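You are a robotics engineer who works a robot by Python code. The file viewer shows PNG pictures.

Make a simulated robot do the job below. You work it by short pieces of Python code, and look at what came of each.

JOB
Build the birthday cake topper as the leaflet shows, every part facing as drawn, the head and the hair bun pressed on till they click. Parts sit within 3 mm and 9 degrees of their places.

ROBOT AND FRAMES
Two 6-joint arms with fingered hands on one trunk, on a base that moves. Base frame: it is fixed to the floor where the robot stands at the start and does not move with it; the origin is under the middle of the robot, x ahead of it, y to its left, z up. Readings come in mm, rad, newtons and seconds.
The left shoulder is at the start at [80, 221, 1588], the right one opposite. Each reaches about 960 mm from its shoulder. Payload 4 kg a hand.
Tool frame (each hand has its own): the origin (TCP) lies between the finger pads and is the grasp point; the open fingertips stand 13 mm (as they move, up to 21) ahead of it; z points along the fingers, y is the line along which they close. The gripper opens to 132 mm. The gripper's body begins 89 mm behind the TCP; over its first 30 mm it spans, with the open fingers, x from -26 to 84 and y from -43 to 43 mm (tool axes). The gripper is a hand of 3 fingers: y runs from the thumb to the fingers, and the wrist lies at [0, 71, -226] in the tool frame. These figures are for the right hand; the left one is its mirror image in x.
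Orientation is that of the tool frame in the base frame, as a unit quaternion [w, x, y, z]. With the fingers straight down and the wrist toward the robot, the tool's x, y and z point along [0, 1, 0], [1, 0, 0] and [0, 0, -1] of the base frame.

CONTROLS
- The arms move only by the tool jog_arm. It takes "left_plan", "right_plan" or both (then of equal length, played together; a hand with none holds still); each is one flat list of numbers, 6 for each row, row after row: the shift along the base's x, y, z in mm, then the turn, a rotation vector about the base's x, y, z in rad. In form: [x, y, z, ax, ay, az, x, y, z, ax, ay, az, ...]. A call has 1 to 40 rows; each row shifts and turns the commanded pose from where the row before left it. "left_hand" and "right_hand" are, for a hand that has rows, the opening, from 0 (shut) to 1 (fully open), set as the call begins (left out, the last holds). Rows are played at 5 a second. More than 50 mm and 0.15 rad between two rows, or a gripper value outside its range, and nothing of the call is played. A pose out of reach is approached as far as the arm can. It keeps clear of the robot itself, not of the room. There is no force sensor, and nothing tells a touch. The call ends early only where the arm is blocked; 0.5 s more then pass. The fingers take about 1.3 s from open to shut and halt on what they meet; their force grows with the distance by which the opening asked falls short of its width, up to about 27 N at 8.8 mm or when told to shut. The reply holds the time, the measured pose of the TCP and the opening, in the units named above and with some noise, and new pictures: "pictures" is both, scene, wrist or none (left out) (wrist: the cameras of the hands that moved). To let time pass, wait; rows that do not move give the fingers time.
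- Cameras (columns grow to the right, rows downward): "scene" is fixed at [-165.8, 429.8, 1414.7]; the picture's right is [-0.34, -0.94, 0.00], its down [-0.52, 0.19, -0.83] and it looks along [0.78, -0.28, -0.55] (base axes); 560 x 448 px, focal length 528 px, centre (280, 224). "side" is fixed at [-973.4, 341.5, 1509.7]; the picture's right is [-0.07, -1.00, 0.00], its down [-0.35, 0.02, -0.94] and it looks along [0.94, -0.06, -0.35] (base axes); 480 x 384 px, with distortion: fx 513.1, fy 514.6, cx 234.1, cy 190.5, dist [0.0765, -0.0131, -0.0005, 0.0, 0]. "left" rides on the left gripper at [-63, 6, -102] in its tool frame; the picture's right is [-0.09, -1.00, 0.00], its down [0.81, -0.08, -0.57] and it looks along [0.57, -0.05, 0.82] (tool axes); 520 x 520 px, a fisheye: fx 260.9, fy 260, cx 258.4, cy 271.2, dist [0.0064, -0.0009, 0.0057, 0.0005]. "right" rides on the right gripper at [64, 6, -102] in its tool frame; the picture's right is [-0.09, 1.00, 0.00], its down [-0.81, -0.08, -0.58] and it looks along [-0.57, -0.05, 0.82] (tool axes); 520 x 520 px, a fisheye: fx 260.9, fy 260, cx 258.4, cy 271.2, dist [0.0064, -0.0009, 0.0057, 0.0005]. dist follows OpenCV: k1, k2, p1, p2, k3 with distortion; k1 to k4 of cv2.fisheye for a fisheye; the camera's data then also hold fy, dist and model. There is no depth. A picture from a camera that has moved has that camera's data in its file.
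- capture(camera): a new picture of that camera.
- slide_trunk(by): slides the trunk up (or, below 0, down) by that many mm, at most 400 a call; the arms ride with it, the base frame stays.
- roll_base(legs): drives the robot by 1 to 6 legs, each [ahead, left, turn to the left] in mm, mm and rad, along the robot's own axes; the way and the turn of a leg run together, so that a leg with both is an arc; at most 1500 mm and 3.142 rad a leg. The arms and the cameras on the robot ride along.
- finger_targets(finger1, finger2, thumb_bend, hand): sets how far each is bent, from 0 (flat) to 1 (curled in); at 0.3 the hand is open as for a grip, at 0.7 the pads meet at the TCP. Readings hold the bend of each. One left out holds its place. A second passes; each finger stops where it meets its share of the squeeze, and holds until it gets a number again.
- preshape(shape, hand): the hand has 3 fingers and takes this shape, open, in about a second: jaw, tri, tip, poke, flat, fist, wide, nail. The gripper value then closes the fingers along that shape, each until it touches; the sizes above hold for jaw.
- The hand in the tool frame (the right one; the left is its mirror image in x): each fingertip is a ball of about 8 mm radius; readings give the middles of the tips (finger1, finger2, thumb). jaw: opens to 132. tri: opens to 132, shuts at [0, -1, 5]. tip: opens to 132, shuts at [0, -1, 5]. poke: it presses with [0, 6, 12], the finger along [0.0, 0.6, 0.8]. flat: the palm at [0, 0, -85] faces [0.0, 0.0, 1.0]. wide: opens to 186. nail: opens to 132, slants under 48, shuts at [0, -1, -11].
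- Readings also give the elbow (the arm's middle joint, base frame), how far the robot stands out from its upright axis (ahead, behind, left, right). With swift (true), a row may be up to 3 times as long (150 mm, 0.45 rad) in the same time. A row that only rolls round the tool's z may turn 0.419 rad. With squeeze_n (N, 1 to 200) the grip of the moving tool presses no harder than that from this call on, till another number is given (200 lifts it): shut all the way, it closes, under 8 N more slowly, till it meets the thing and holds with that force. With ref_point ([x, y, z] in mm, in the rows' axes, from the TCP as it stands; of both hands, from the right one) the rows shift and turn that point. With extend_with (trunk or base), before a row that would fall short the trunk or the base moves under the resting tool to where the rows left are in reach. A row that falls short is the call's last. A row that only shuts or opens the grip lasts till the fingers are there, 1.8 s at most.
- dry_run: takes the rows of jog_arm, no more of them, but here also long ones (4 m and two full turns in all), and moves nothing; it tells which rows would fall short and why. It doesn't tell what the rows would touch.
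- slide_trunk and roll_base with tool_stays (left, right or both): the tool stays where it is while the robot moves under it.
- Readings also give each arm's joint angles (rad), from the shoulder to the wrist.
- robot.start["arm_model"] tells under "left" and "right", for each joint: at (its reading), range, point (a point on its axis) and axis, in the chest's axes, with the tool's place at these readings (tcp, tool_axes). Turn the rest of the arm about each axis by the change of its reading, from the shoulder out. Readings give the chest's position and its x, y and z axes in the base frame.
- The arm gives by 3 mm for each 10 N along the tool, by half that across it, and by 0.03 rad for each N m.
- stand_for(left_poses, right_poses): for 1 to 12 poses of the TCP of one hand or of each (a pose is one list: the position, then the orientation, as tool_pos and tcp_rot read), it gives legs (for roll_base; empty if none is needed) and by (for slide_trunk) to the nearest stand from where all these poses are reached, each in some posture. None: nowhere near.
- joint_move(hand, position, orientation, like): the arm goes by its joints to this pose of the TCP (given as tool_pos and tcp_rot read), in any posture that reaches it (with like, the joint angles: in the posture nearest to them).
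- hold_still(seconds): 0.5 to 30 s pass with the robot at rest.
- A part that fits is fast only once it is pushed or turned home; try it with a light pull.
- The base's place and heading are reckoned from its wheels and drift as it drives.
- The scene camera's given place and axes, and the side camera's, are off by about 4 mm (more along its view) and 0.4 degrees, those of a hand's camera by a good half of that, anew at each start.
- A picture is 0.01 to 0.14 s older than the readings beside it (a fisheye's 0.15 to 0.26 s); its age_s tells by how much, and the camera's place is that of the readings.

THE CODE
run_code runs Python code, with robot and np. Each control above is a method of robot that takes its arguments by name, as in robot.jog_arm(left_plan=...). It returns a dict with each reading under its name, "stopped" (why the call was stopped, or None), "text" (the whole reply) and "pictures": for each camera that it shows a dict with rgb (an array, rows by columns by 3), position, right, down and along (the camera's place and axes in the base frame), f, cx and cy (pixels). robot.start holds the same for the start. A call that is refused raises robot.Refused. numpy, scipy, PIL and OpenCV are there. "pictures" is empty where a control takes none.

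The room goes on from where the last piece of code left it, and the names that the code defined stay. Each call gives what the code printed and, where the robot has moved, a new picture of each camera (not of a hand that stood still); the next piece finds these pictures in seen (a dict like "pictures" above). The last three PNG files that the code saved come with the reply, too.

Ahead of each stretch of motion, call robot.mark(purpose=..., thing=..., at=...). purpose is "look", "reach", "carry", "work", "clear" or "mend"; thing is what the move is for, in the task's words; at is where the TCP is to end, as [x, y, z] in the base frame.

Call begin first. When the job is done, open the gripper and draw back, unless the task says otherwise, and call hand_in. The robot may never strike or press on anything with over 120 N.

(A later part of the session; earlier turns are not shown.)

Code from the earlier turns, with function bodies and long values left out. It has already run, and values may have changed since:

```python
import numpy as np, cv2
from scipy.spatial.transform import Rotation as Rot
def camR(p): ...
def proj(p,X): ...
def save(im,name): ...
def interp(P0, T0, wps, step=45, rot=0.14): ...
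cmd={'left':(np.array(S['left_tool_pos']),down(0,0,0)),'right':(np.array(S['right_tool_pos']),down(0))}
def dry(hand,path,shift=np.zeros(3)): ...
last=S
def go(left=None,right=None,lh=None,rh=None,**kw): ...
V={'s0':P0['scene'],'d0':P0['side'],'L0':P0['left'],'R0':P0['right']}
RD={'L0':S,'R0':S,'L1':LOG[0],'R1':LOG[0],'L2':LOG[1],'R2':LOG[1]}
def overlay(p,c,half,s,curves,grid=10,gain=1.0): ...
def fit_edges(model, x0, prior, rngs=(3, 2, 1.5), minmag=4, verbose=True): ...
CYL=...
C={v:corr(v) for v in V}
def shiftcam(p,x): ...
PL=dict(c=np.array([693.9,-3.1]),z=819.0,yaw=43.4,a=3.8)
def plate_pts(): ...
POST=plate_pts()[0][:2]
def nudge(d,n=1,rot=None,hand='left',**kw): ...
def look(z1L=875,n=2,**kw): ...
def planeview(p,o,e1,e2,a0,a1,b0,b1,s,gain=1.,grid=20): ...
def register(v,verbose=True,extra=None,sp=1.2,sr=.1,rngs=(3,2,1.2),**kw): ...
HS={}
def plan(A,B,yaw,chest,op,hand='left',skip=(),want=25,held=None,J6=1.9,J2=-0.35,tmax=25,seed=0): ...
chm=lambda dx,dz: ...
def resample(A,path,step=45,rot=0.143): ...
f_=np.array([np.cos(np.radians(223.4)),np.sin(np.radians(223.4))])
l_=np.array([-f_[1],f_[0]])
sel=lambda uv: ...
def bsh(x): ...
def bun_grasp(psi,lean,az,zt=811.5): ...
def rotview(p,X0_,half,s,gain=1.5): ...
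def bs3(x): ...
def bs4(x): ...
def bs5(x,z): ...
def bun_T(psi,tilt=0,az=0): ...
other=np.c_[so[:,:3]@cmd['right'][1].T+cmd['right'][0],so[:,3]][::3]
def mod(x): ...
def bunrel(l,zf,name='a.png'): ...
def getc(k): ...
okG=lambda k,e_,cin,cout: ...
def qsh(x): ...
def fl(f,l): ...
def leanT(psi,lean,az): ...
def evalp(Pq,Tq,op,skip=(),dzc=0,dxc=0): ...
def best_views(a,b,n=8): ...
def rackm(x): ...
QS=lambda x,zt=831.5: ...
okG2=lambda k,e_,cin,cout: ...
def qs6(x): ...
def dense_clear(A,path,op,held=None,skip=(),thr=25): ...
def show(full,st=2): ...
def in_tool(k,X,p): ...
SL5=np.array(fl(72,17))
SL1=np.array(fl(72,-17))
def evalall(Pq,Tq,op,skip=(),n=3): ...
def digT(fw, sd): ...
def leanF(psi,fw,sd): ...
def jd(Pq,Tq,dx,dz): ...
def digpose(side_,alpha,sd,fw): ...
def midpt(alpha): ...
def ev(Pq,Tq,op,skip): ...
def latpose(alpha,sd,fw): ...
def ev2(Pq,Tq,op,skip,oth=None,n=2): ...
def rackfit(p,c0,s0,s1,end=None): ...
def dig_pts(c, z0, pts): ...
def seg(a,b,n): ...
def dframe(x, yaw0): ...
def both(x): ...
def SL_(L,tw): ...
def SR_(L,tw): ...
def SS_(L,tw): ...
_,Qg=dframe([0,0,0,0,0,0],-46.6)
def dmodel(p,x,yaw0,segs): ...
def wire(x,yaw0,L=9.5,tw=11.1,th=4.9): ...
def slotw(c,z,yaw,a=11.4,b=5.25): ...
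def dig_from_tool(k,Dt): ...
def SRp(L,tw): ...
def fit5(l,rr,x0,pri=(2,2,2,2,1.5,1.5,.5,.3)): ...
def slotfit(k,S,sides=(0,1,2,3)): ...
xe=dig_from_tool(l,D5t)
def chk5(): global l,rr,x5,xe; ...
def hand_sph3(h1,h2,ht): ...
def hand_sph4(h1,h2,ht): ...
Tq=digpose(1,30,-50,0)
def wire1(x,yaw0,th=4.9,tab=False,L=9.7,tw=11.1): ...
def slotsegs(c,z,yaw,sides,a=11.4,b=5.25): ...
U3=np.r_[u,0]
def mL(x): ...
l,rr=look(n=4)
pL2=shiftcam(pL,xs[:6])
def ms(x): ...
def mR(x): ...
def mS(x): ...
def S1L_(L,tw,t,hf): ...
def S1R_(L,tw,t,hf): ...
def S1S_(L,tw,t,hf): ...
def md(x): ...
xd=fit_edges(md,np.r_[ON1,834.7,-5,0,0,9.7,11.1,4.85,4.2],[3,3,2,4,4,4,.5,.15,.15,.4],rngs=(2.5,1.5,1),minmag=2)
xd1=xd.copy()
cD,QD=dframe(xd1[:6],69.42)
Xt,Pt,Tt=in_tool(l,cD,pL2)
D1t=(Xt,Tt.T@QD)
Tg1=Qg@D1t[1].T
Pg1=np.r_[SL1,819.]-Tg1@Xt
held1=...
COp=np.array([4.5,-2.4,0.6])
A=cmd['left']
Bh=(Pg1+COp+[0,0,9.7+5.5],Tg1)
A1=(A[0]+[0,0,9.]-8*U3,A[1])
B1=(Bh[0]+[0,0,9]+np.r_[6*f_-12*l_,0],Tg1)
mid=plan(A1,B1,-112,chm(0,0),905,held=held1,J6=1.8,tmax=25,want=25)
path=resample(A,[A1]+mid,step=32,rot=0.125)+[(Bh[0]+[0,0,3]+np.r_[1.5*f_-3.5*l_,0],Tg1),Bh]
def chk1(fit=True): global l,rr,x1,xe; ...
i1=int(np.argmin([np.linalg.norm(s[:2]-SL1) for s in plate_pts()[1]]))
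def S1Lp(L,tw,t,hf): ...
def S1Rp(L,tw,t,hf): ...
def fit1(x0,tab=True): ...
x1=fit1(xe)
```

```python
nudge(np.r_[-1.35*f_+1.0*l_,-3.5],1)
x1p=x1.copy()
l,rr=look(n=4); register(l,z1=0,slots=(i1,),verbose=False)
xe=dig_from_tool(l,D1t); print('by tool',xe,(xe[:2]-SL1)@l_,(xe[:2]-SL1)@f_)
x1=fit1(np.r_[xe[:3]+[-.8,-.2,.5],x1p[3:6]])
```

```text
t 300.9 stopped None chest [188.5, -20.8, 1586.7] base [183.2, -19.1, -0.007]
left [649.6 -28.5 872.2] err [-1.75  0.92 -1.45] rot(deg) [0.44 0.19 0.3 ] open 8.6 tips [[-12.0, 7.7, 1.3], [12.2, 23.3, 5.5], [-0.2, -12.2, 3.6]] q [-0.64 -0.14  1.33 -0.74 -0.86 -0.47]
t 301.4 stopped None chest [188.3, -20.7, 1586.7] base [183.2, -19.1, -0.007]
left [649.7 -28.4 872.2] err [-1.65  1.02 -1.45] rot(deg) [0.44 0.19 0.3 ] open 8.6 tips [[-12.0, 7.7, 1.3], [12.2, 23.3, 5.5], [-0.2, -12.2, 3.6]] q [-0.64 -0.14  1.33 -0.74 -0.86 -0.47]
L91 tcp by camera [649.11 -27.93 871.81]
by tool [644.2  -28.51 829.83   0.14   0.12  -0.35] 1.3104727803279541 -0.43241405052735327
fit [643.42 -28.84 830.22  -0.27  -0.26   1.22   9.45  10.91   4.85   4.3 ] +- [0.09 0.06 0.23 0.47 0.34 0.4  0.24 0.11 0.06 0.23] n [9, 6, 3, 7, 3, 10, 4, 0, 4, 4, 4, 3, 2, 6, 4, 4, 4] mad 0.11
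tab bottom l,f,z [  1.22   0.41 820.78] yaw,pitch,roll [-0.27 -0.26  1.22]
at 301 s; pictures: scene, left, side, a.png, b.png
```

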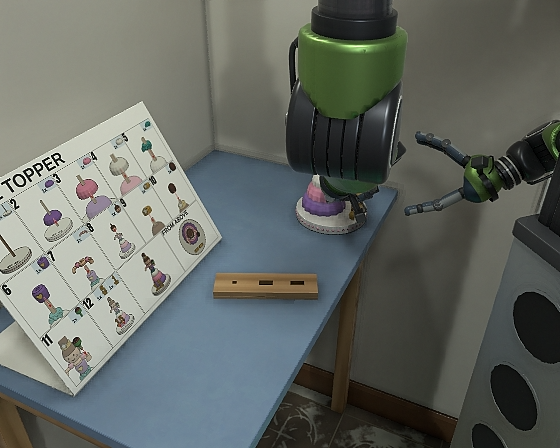

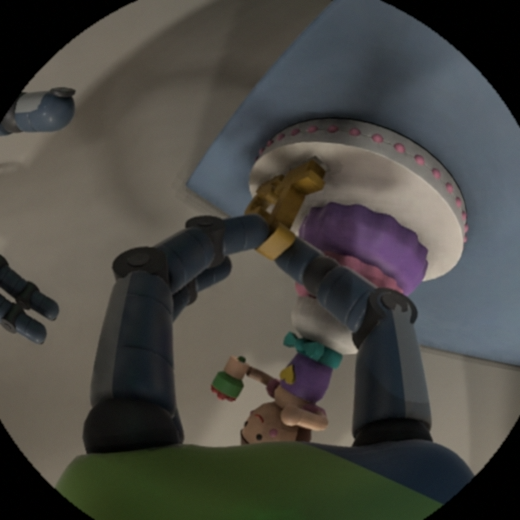

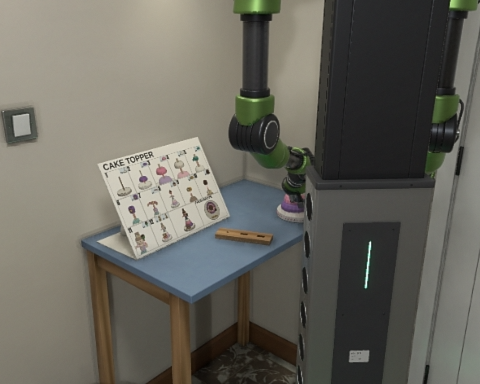

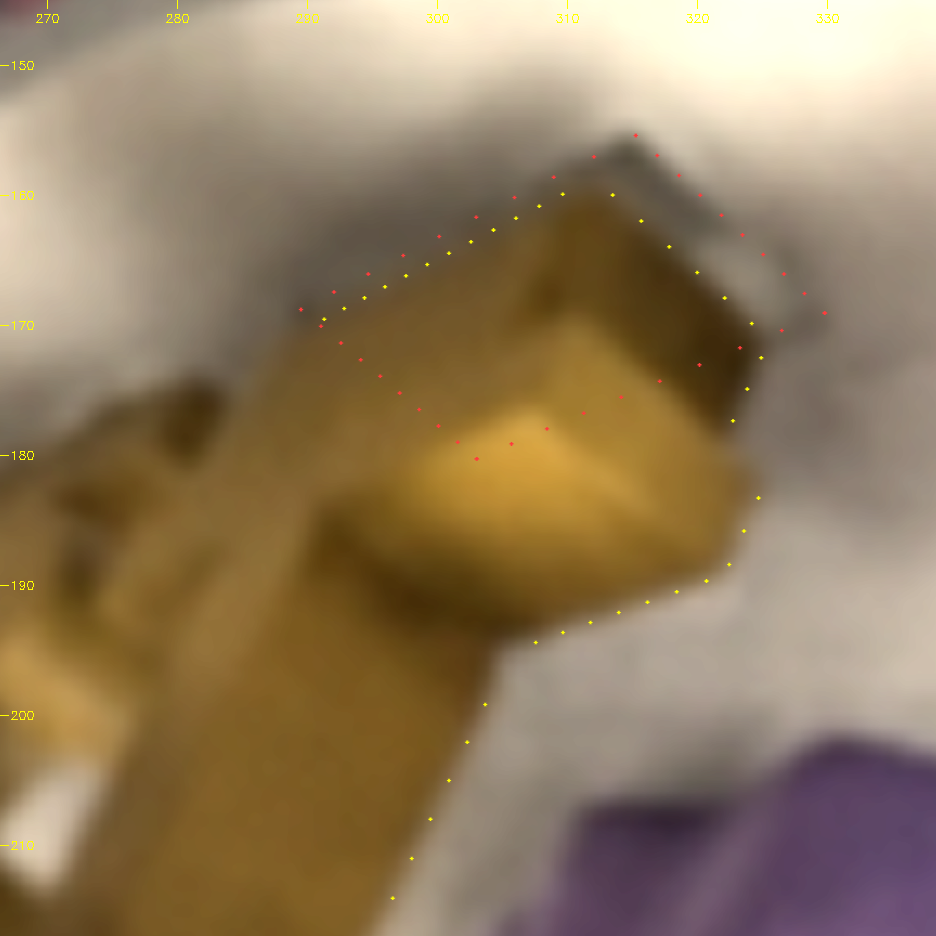

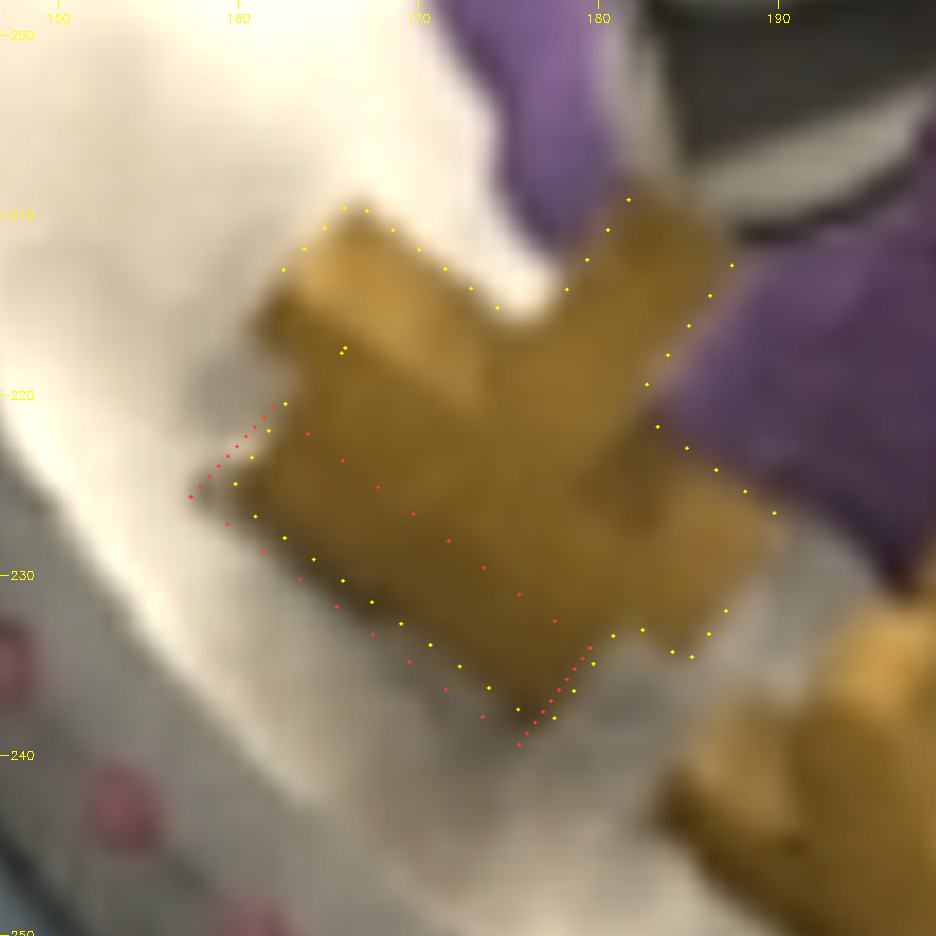

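```python
def step1(d,n=1,tab=True):
    global l,rr,xe,x1
    nudge(d,n); x1p=x1.copy()
    l,rr=look(n=4); register(l,z1=0,slots=(i1,) if tab else (),verbose=False)
    xe=dig_from_tool(l,D1t); print('by tool',xe,(xe[:2]-SL1)@l_,(xe[:2]-SL1)@f_, last['left_fingertips'])
    x1=fit1(np.r_[xe[:3]+[-.8,-.3,.4],x1p[3:6]],tab)
step1(np.r_[-0.3*f_-0.8*l_,0.])
```

```text
t 301.8 stopped None chest [188.4, -20.7, 1586.7] base [183.2, -19.1, -0.007]
left [649.  -28.  871.7] err [-2.02  0.64 -1.95] rot(deg) [0.44 0.19 0.3 ] open 8.6 tips [[-12.0, 7.7, 1.3], [12.2, 23.3, 5.5], [-0.2, -12.2, 3.6]] q [-0.64 -0.14  1.33 -0.74 -0.86 -0.47]
t 302.3 stopped None chest [188.4, -20.8, 1586.7] base [183.2, -19.1, -0.007]
left [649.  -27.9 871.6] err [-2.02  0.74 -2.05] rot(deg) [0.44 0.19 0.3 ] open 8.6 tips [[-12.0, 7.7, 1.3], [12.2, 23.3, 5.5], [-0.2, -12.2, 3.6]] q [-0.64 -0.14  1.33 -0.74 -0.86 -0.47]
L92 tcp by camera [647.22 -26.96 871.86]
by tool [643.17 -25.95 829.09  -1.16   0.27  -0.3 ] -1.255486398988575 -1.4432584915189741 [[-12.0, 7.7, 1.3], [12.2, 23.3, 5.5], [-0.2, -12.2, 3.6]]
fit [643.28 -26.95 829.16  -1.63  -0.36   1.42   9.64  11.26   4.85   4.16] +- [0.09 0.07 0.19 0.5  0.34 0.38 0.19 0.11 0.07 0.19] n [10, 5, 3, 7, 3, 10, 4, 0, 4, 4, 4, 3, 2, 6, 4, 3, 5] mad 0.14
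tab bottom l,f,z [ -0.21  -0.77 819.52] yaw,pitch,roll [-1.63 -0.36  1.42]
at 302 s; pictures: scene, side, a.png, b.png
```

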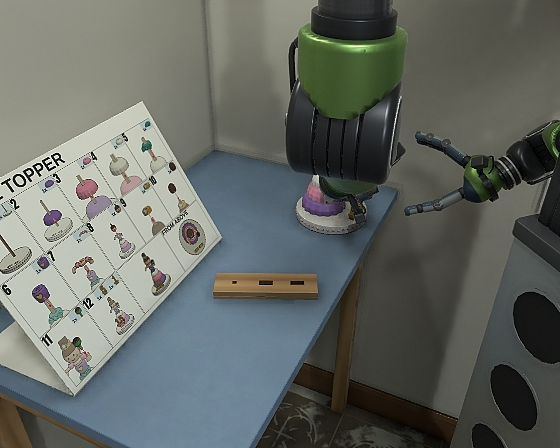

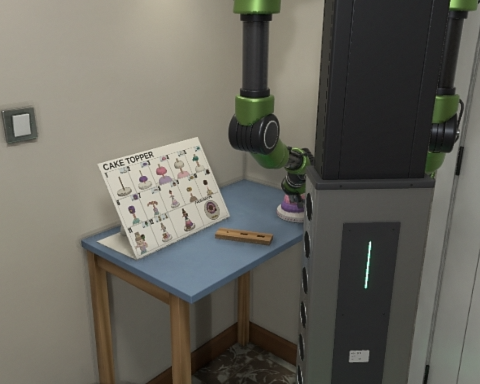

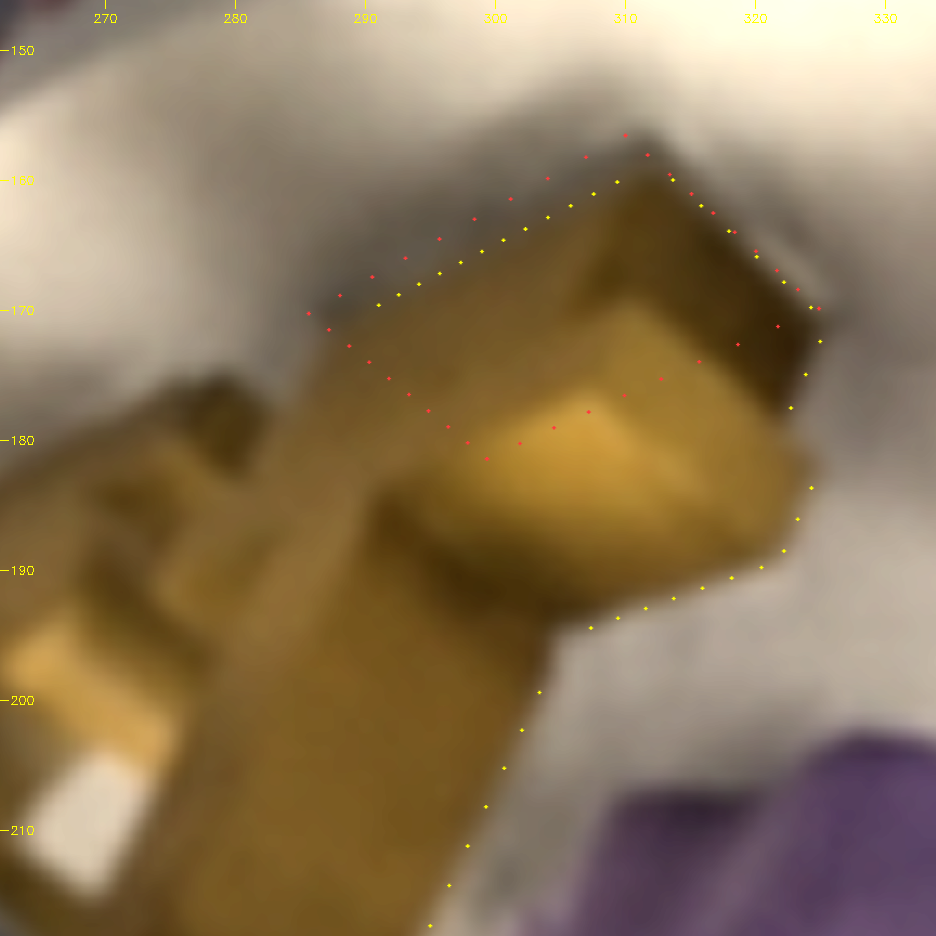

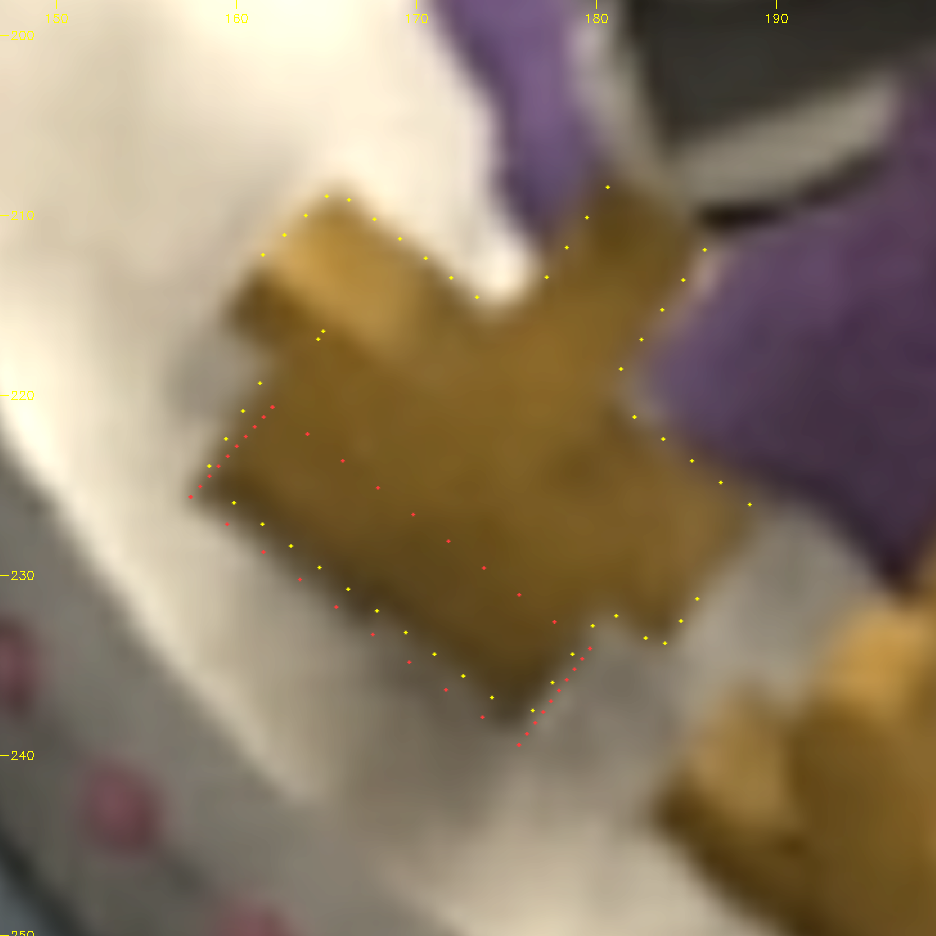

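```python
for k in('L90','L91','L92'):
    print(k,np.degrees(Rot.from_matrix(camR(V[k]).T@camR(V['L90'])).as_rotvec()),V[k]['position'],np.degrees(Rot.from_matrix(camR(C[k]).T@camR(C['L90'])).as_rotvec()),C[k]['position'])
from scipy.optimize import least_squares
from scipy.ndimage import map_coordinates, gaussian_filter
def track(k,k0,pts,sp=3.,sr=.3):
    g0=[gaussian_filter(C[k0]['rgb'][...,c].astype(float),.6) for c in range(3)]; g1=[gaussian_filter(V[k]['rgb'][...,c].astype(float),.6) for c in range(3)]
    def smp(g,p):
        uv=proj(p,pts); return np.array([map_coordinates(gc,[uv[:,1],uv[:,0]],order=1) for gc in g])
    a=smp(g0,C[k0]); base=dict(C[k0]); base['rgb']=V[k]['rgb']
    d0=np.array(RD[k]['left_tool_pos'])-RD[k0]['left_tool_pos']
    def res(x): return np.r_[((smp(g1,shiftcam(base,x[:6]))*x[6]-a)/6).ravel(),(x[:3]-d0)/sp,x[3:6]/sr]
    s=least_squares(res,np.r_[d0,0,0,0,1],loss='soft_l1',diff_step=None,x_scale=[1,1,1,.3,.3,.3,.05]); print(k,'track',s.x.round(2),'reading',d0.round(1),'rms',np.sqrt(np.mean(s.fun**2))*6)
    return shiftcam(base,s.x[:6])
ang=np.radians(np.arange(60,240,.5))
rim=np.vstack([np.c_[PL['c'][0]+r_*np.cos(ang),PL['c'][1]+r_*np.sin(ang),np.full(len(ang),z_)] for r_,z_ in[(73,819),(74,819)]+[(75.3,z) for z in np.arange(798,819.1,1)]])
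ang2=np.radians(np.arange(90,200,1.)); sk=np.vstack([np.c_[POST[0]+r_*np.cos(ang2),POST[1]+r_*np.sin(ang2),np.full(len(ang2),z_)] for r_,z_ in[(r_,z) for r_,z in zip(np.linspace(48,36,14),np.linspace(819,858,14))]])
pts=np.vstack([rim,sk])
save(overlay(C['L90'],(360,200),130,3.5,[pts[::7]],gain=1.4),'c.png')
register('L90',z1=0,slots=(),extra=lambda p:[(p,*s) for s in slotsegs(SL1,819,-46.6,'fl')])
for k in('L91','L92'): C[k]=track(k,'L90',pts)
```

```text
L90 [-0.  0. -0.] [541.7  18.7 904.1] [0. 0. 0.] [535.88  16.48 907.8 ]
L91 [-0.01  0.03 -0.02] [543.1  18.9 900.7] [-0.03 -0.06 -0.01] [537.87  15.85 903.65]
L92 [-0.03  0.02 -0.02] [541.2  19.9 900.7] [ 0.06 -0.2  -1.05] [537.55  19.95 902.69]
L90 fit [-0.52  0.05  0.78  0.05  0.16 -0.17] +- [0.12 0.38 0.25 0.06 0.09 0.13] n [58, 10, 4] mad 0.16
L91 track [ 1.97 -0.18 -4.16 -0.14 -0.1  -0.12  1.  ] reading [ 2.3 -1.4 -4. ] rms 6.5997519970839456
L92 track [ 1.7   0.7  -4.56  0.03  0.04 -0.    1.04] reading [ 1.6 -0.9 -4.6] rms 7.50154024904829
at 302 s; pictures: c.png
```

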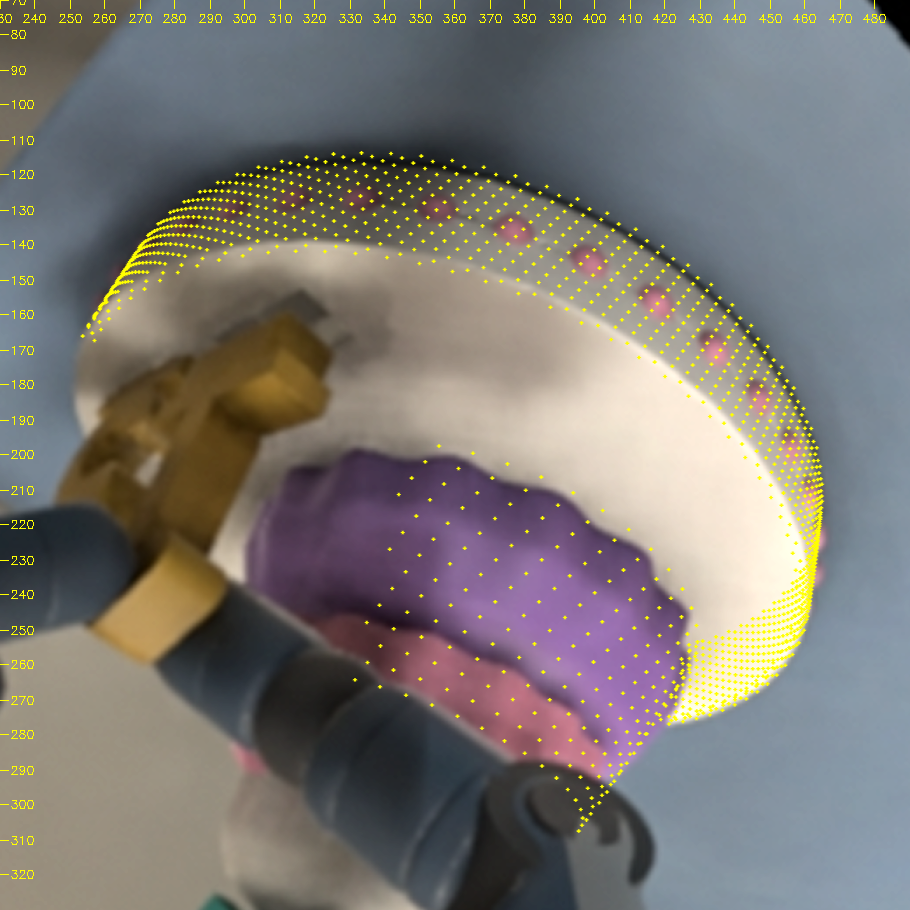

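```python
ang=np.radians(np.arange(105,235,.5))
rim=np.vstack([np.c_[PL['c'][0]+r_*np.cos(ang),PL['c'][1]+r_*np.sin(ang),np.full(len(ang),z_)] for r_,z_ in[(73,819),(74,819)]+[(75.3,z) for z in np.arange(798,819.1,1)]])
ang2=np.radians(np.arange(140,215,1.)); sk=np.vstack([np.c_[POST[0]+r_*np.cos(ang2),POST[1]+r_*np.sin(ang2),np.full(len(ang2),z_)] for r_,z_ in zip(np.linspace(50,38,14),np.linspace(819,850,14))])
pts=np.vstack([rim,sk])
def fit1(x0,tab=True,l=None,rr=None):
    C[l]=track(l,'L90',pts,sr=.1) if l!='L90' else C[l]
    register(rr,z1=0,slots=(),verbose=False,extra=lambda p:[]); C[rr]=dict(C['R90'],rgb=V[rr]['rgb'])
    def md(x): return dmodel(C[l],x[:6],-46.6,S1Lp(*x[6:])[0 if tab else 2:])+dmodel(C[rr],x[:6],-46.6,S1Rp(*x[6:])[1 if tab else 2:])
    x=fit_edges(md,np.r_[x0[:6],9.6,11.1,4.8,4.25],[1.5,1.5,1.5,1,1,1,.2,.1,.05,.2],rngs=(1.5,1.2,1),minmag=1.5)
    c,Q=dframe(x[:6],-46.6); tb=c-x[6]*Q[:,2]
    print(l,'tab bottom l,f,z',np.round([(tb[:2]-SL1)@l_,(tb[:2]-SL1)@f_,tb[2]],2),'yaw,pitch,roll',x[3:6])
    Xc=np.r_[SL1,828.]
    save(overlay(C[l],proj(C[l],Xc[None])[0],36,13,[np.vstack([m[1] for m in dmodel(C[l],x[:6],-46.6,S1Lp(*x[6:]))]),slotw(SL1,819,-46.6)],gain=1.9),'a.png')
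    save(overlay(C[rr],proj(C[rr],Xc[None])[0],26,18,[np.vstack([m[1] for m in dmodel(C[rr],x[:6],-46.6,S1Rp(*x[6:]))]),slotw(SL1,819,-46.6)],gain=1.5),'b.png')
    return x
R90=C['R90']
x90=fit1(np.r_[641.05,-27.99,834.37,-.2,-.4,1.],l='L90',rr='R90') if False else None
x1=fit1(np.r_[643.4,-28.8,830.2,-.2,-.4,1.],l='L91',rr='R91')
x1=fit1(np.r_[642.9,-27.5,829.8,-.2,-.4,1.],l='L92',rr='R92')
```

```text
L91 track [ 2.22 -0.12 -3.87 -0.16  0.07 -0.13  0.99] reading [ 2.3 -1.4 -4. ] rms 4.060668408336099
fit [643.27 -28.69 830.46  -0.43  -0.59   1.17   9.37  10.97   4.82   4.27] +- [0.1  0.06 0.2  0.42 0.3  0.39 0.22 0.11 0.04 0.18] n [9, 6, 3, 7, 3, 10, 0, 4, 4, 4, 3, 2, 6, 4, 4, 4] mad 0.10
L91 tab bottom l,f,z [  0.99   0.46 821.09] yaw,pitch,roll [-0.43 -0.59  1.17]
L92 track [ 1.96  0.8  -4.3   0.03  0.2  -0.05  1.04] reading [ 1.6 -0.9 -4.6] rms 4.496770876059046
fit [642.68 -27.36 829.92  -0.78  -0.66   1.32   9.36  11.18   4.8    4.24] +- [0.09 0.06 0.19 0.42 0.28 0.37 0.21 0.1  0.04 0.17] n [10, 5, 3, 7, 3, 10, 0, 4, 4, 4, 3, 2, 6, 5, 3, 5] mad 0.13
L92 tab bottom l,f,z [ -0.35  -0.01 820.56] yaw,pitch,roll [-0.78 -0.66  1.32]
at 302 s; pictures: a.png, b.png
```

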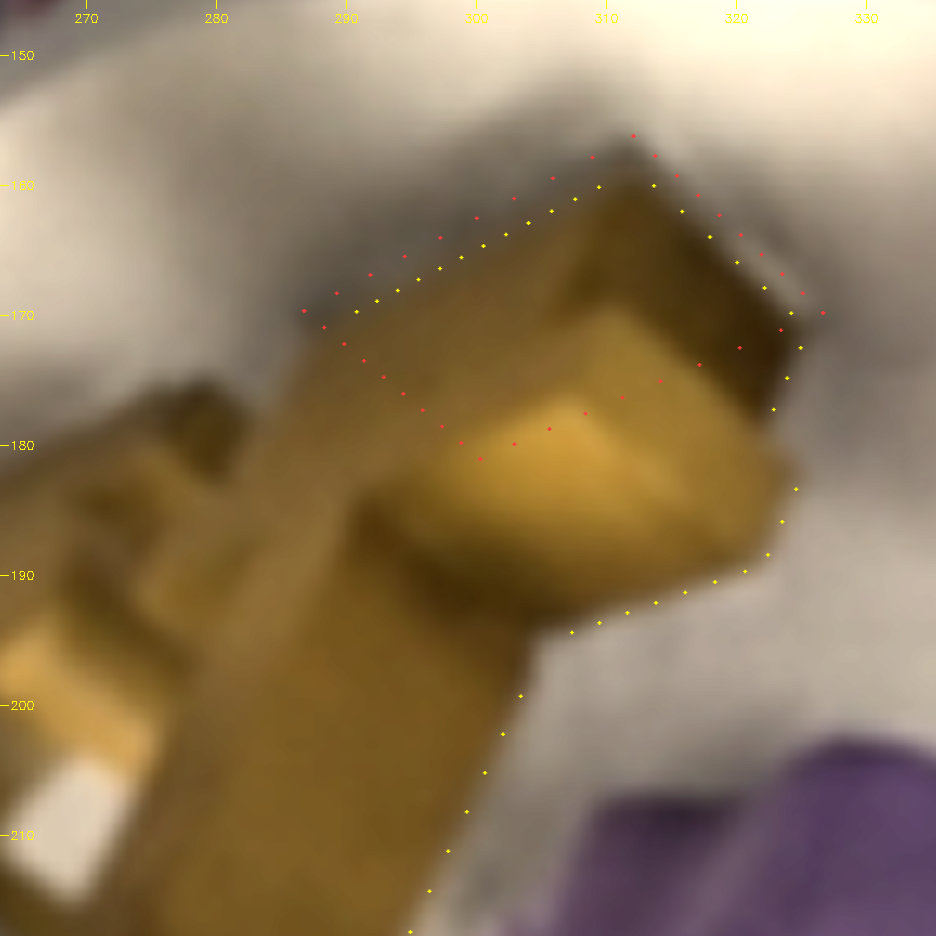

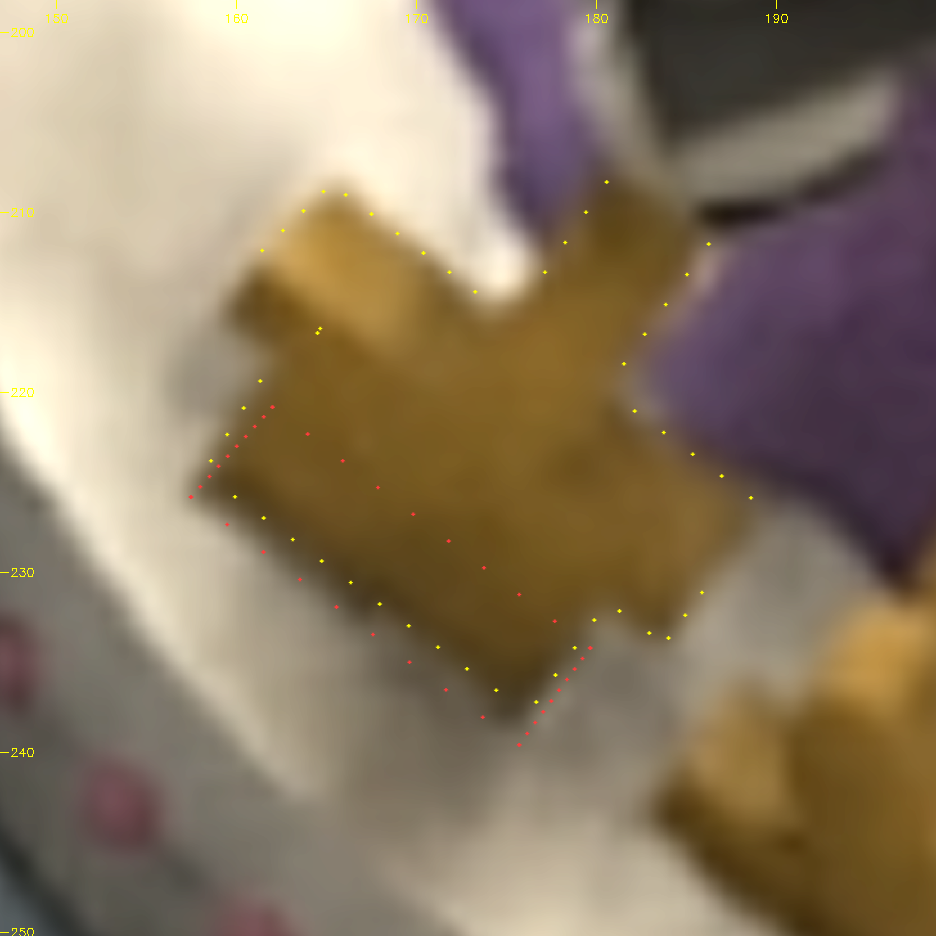

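```python
nudge(np.r_[0.15*l_,-4.5],3)
l,rr=look(n=4); print(last['left_fingertips'])
x1=fit1(x1[:6]+[0,0,-4.5,0,0,0],tab=False,l=l,rr=rr)
```

```text
t 303.3 stopped None chest [188.4, -20.7, 1586.7] base [183.2, -19.1, -0.007]
left [648.7 -24.9 867.8] err [-2.42  3.85 -1.35] rot(deg) [0.44 0.19 0.3 ] open 8.6 tips [[-12.0, 7.7, 1.3], [12.2, 23.3, 5.5], [-0.2, -12.2, 3.6]] q [-0.63 -0.14  1.32 -0.74 -0.85 -0.46]
t 303.8 stopped None chest [188.4, -20.8, 1586.7] base [183.2, -19.1, -0.007]
left [648.6 -25.1 867.5] err [-2.52  3.65 -1.65] rot(deg) [0.44 0.19 0.3 ] open 8.6 tips [[-12.0, 7.7, 1.3], [12.2, 23.3, 5.5], [-0.2, -12.2, 3.6]] q [-0.63 -0.14  1.32 -0.74 -0.85 -0.46]
L93 tcp by camera [647.69 -25.95 867.43]
[[-12.0, 7.7, 1.3], [12.2, 23.3, 5.5], [-0.2, -12.2, 3.6]]
L93 track [ 2.27  1.46 -7.43  0.04  0.43  0.11  1.01] reading [ 1.2  1.9 -8.7] rms 6.22322999729573
fit [642.87 -27.28 826.37  -0.71  -1.9    2.33   9.6   11.15   4.81   4.28] +- [0.12 0.1  0.21 0.52 0.38 0.45 0.2  0.09 0.05 0.19] n [3, 7, 3, 10, 4, 4, 4, 3, 2, 6, 5, 2, 5] mad 0.12
L93 tab bottom l,f,z [ -0.1    0.01 816.79] yaw,pitch,roll [-0.71 -1.9   2.33]
at 304 s; pictures: scene, left, side, a.png, b.png
```

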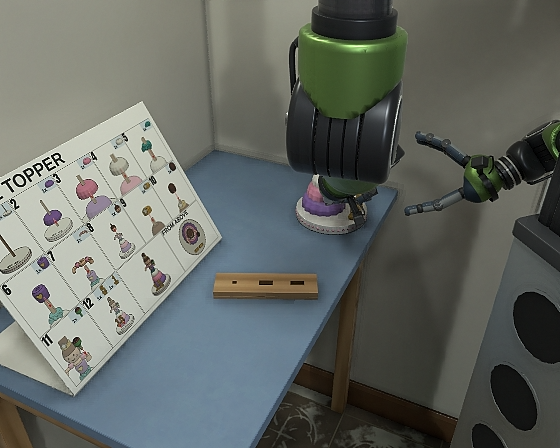

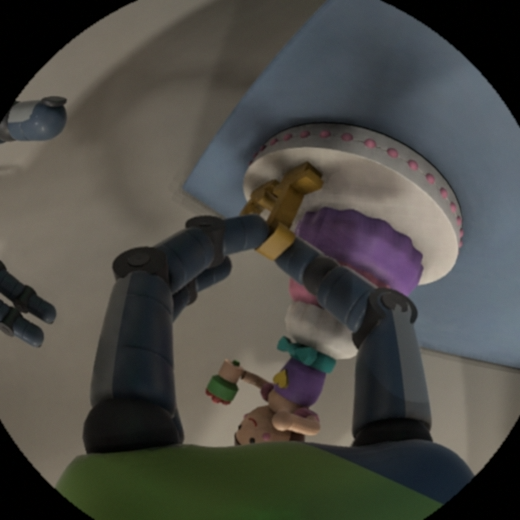

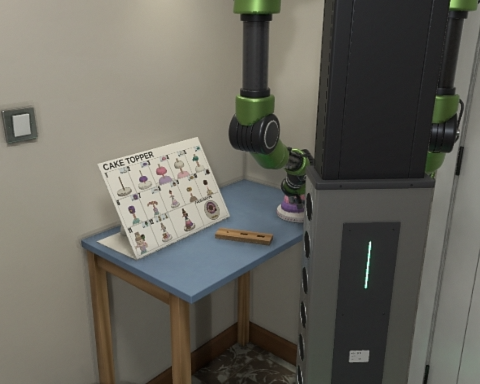

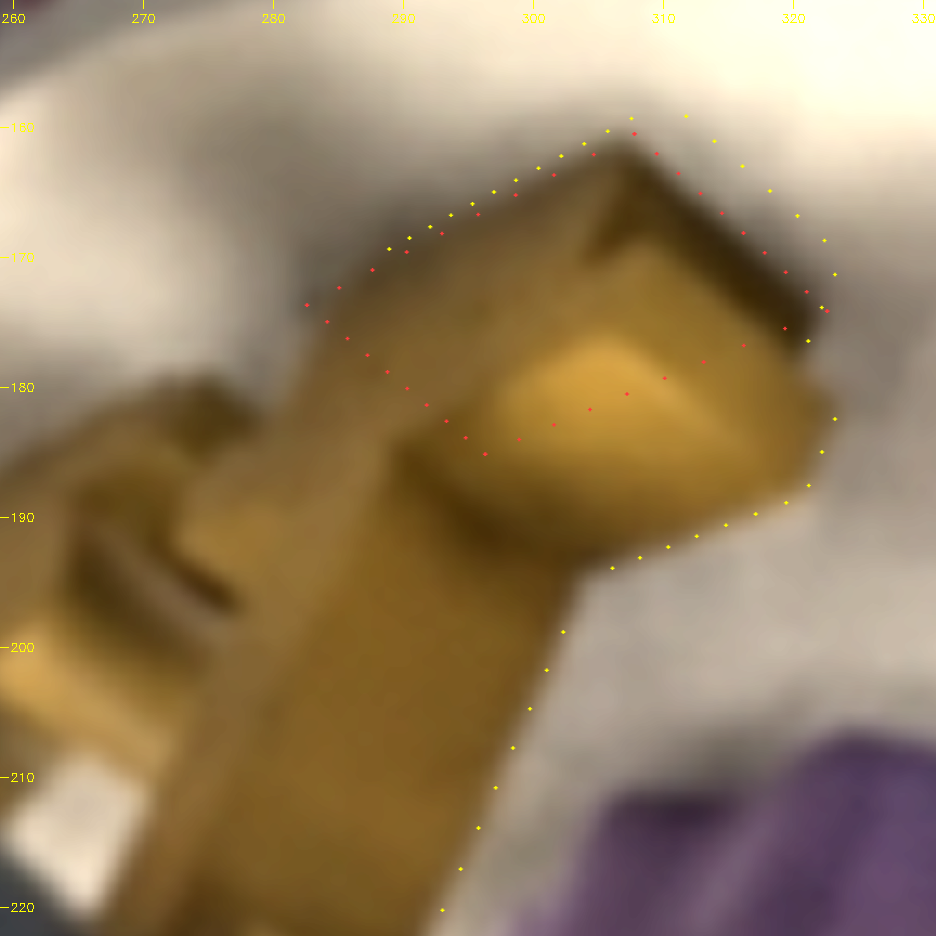

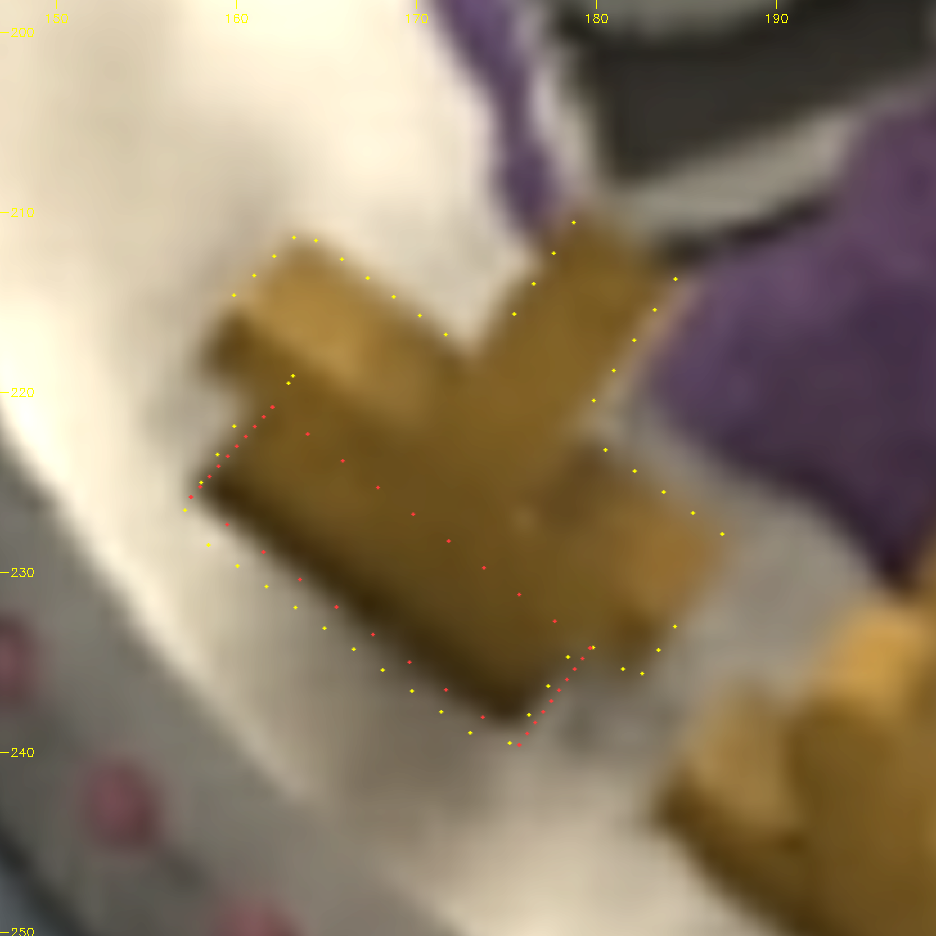

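```python
P,T=cmd['left']; d=np.r_[0.6*l_+0.7*f_,0]
go(left=[(P+d+[0,0,-2.],T),(P+d+[0,0,-4.5],T),(P+d+[0,0,-6.5],T),(P+d+[0,0,-8.],T)])
l,rr=look(n=4); print(last['left_fingertips'])
x1=fit1(np.r_[SL1,819.3,-.5,-.5,1],tab=False,l=l,rr=rr)
im=planeview(C[rr],np.r_[(SL5+SL1)/2,0]+4.9*np.r_[f_,0],np.r_[l_,0],[0,0,1.],-42,42,810,880,11,gain=1.4,grid=10); save(im,'c.png')
```

```text
t 304.9 stopped None chest [188.1, -20.8, 1586.7] base [183.2, -19.1, -0.007]
left [650.1 -27.  861.9] err [-0.92  2.66  0.75] rot(deg) [0.13 0.16 0.08] open 8.8 tips [[-12.0, 7.7, 1.3], [12.2, 23.3, 5.5], [-0.2, -12.2, 3.6]] q [-0.64 -0.12  1.28 -0.76 -0.83 -0.43]
t 305.4 stopped None chest [188.1, -20.2, 1586.4] base [183.2, -19.1, -0.007]
left [650.1 -27.2 861.6] err [-0.92  2.46  0.45] rot(deg) [0.13 0.16 0.08] open 8.8 tips [[-12.0, 7.7, 1.3], [12.2, 23.3, 5.5], [-0.2, -12.2, 3.6]] q [-0.64 -0.12  1.28 -0.76 -0.83 -0.43]
L94 tcp by camera [647.8  -28.76 861.17]
[[-12.0, 7.7, 1.3], [12.2, 23.3, 5.5], [-0.2, -12.2, 3.6]]
L94 track [  2.3    0.18 -14.45  -0.1    0.37   0.07   1.06] reading [  2.7  -0.2 -14.6] rms 9.0064136890466
fit [642.98 -27.67 820.33   0.2   -0.56  -0.28   9.6   11.68   4.81   4.33] +- [0.13 0.11 0.23 0.53 0.37 0.47 0.2  0.15 0.05 0.2 ] n [1, 6, 3, 10, 3, 2, 4, 3, 1, 6, 5, 3, 5] mad 0.10
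L94 tab bottom l,f,z [ -0.18  -0.03 810.73] yaw,pitch,roll [ 0.2  -0.56 -0.28]
at 305 s; pictures: scene, left, side, a.png, b.png, c.png
```

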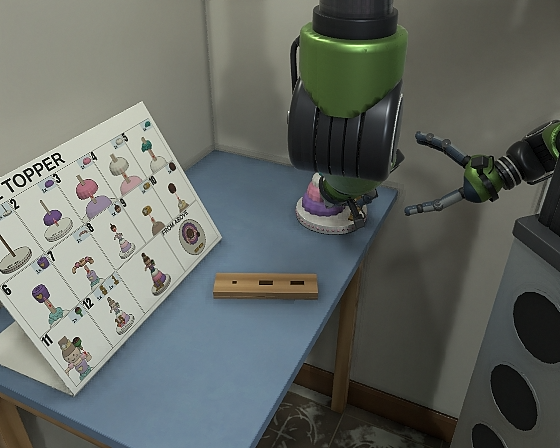

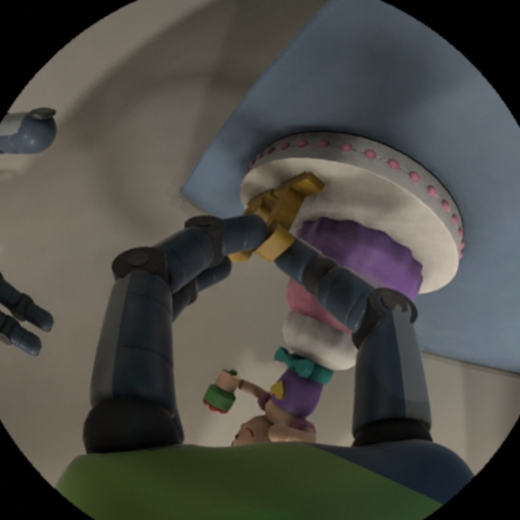

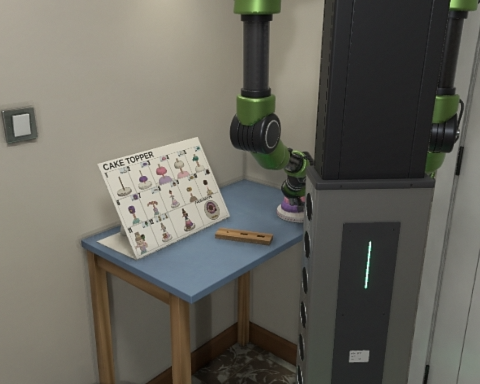

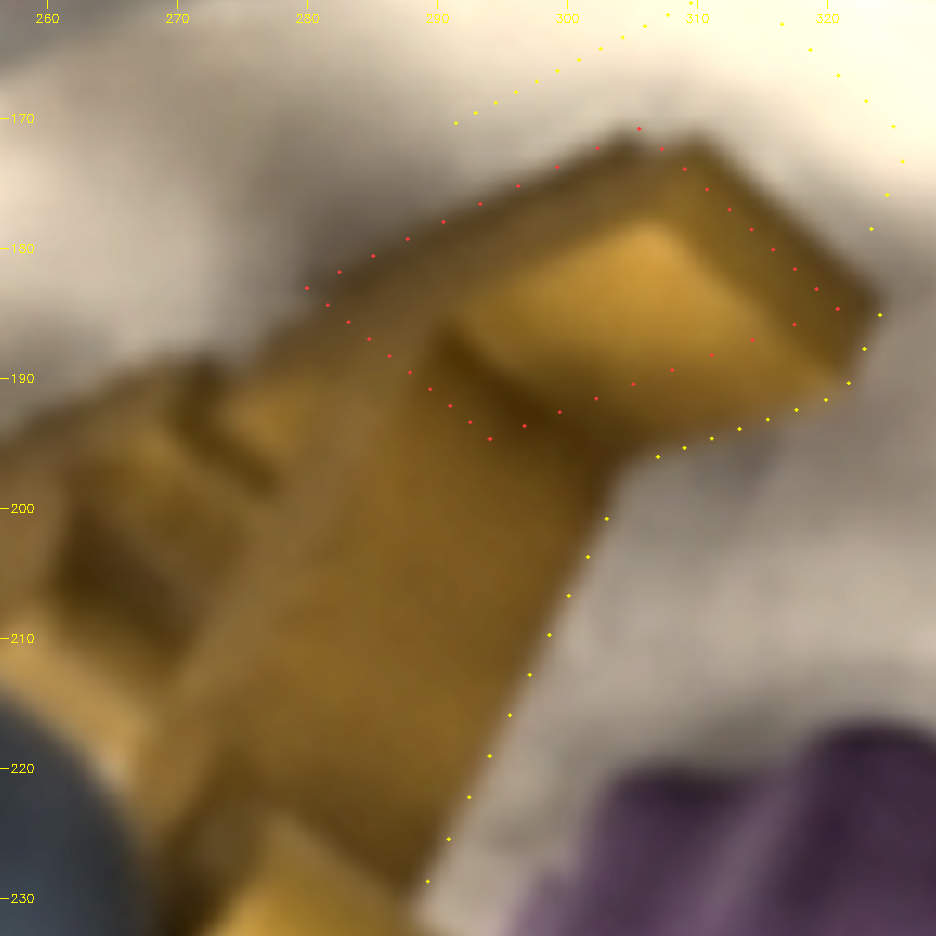

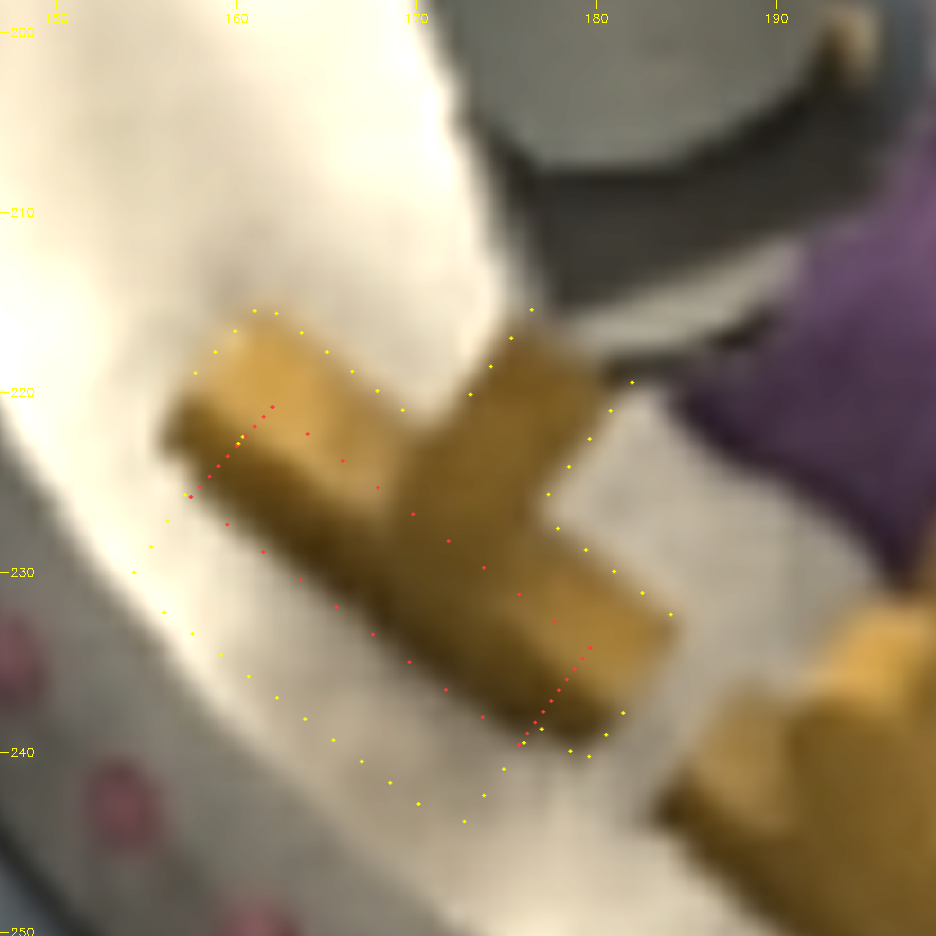

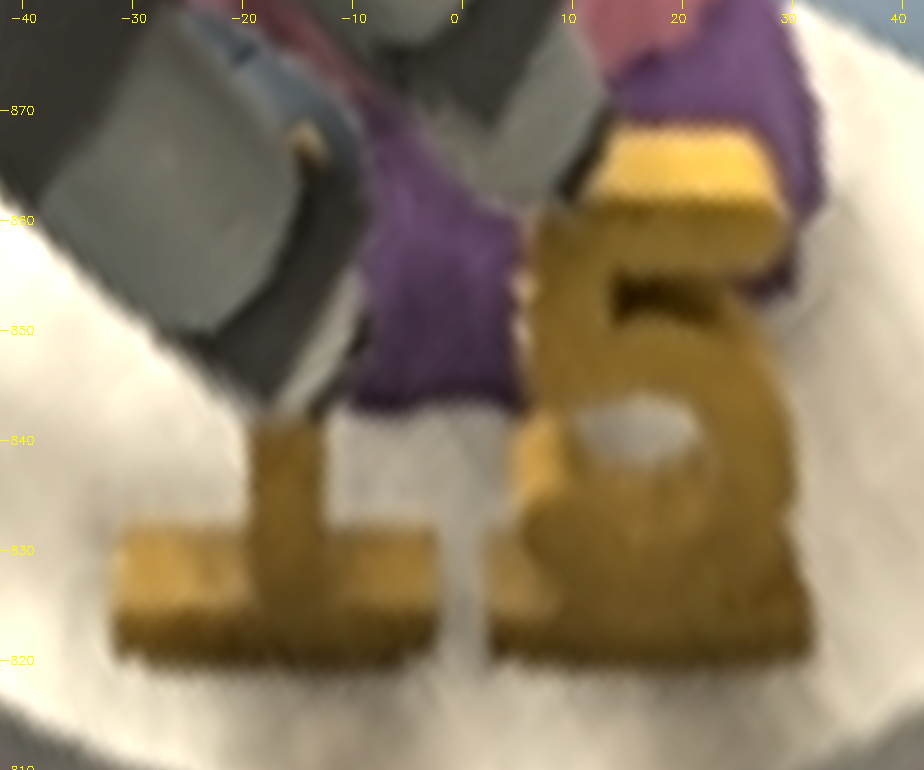

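```python
CYL['oneP']=(tuple(SL1+1*l_),5,819,862)
A=cmd['left']; bk=np.r_[-0.72*l_,0.69]
E1=(A[0]+20*bk,A[1]); E2=(A[0]+55*bk+np.r_[6*f_,0],A[1])
E3=(A[0]+np.r_[-110*l_+45*f_,105],Rot.from_rotvec(np.radians(15)*np.cross([0,0,1.],np.r_[l_,0])).as_matrix()@A[1])
p1=[(A[0]+8*bk,A[1]),E1,(A[0]+40*bk+np.r_[2*f_,0],A[1]),(A[0]+70*bk+np.r_[12*f_,0],A[1])]
dense_clear(A,p1,906,None,(),thr=25)
p2=interp(*p1[-1],[E3],step=25,rot=.08)
dense_clear(p1[-1],p2,80,None,(),thr=60); dense_clear(p2[0],p2[1:],132,None,(),thr=60); show(p1+p2,2); print(dry('left',p1+p2))
```

```text
[('oneP', 1.9, 'f1tip', '0/17'), ('purple2', 7.6, 'nth', '0/17'), ('fiveP2', 7.9, 'n2', '0/17'), ('purple', 9.5, 'nth', '0/17'), ('purple3', 10.4, 'nth', '0/17'), ('fiveP', 11.8, 'n2', '0/17'), ('pink', 14.6, 'thtip', '0/17'), ('pink2', 17.8, 'thtip', '0/17'), ('pink3', 23.0, 'thtip', '0/17'), ('plate', 23.2, 'nth', '0/17')]
[('pink2', 58.0, 'tip', '0/20'), ('free', 58.3, 'tip', '0/20'), ('pink', 58.8, 'tip', '0/20'), ('pink3', 59.9, 'tip', '0/20')]
[]
[647. -25. 867.] tilt 49 psi -111 0.77 -0.04 611
[630. -10. 889.] tilt 49 psi -111 0.8 -0.13 581
[591.   4. 924.] tilt 45 psi -109 0.97 -0.24 529
[559.  14. 952.] tilt 37 psi -107 1.21 -0.28 488
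[543.  19. 966.] tilt 34 psi -106 1.33 -0.3 469
every row is in reach
at 305 s; pictures: scene, side
```

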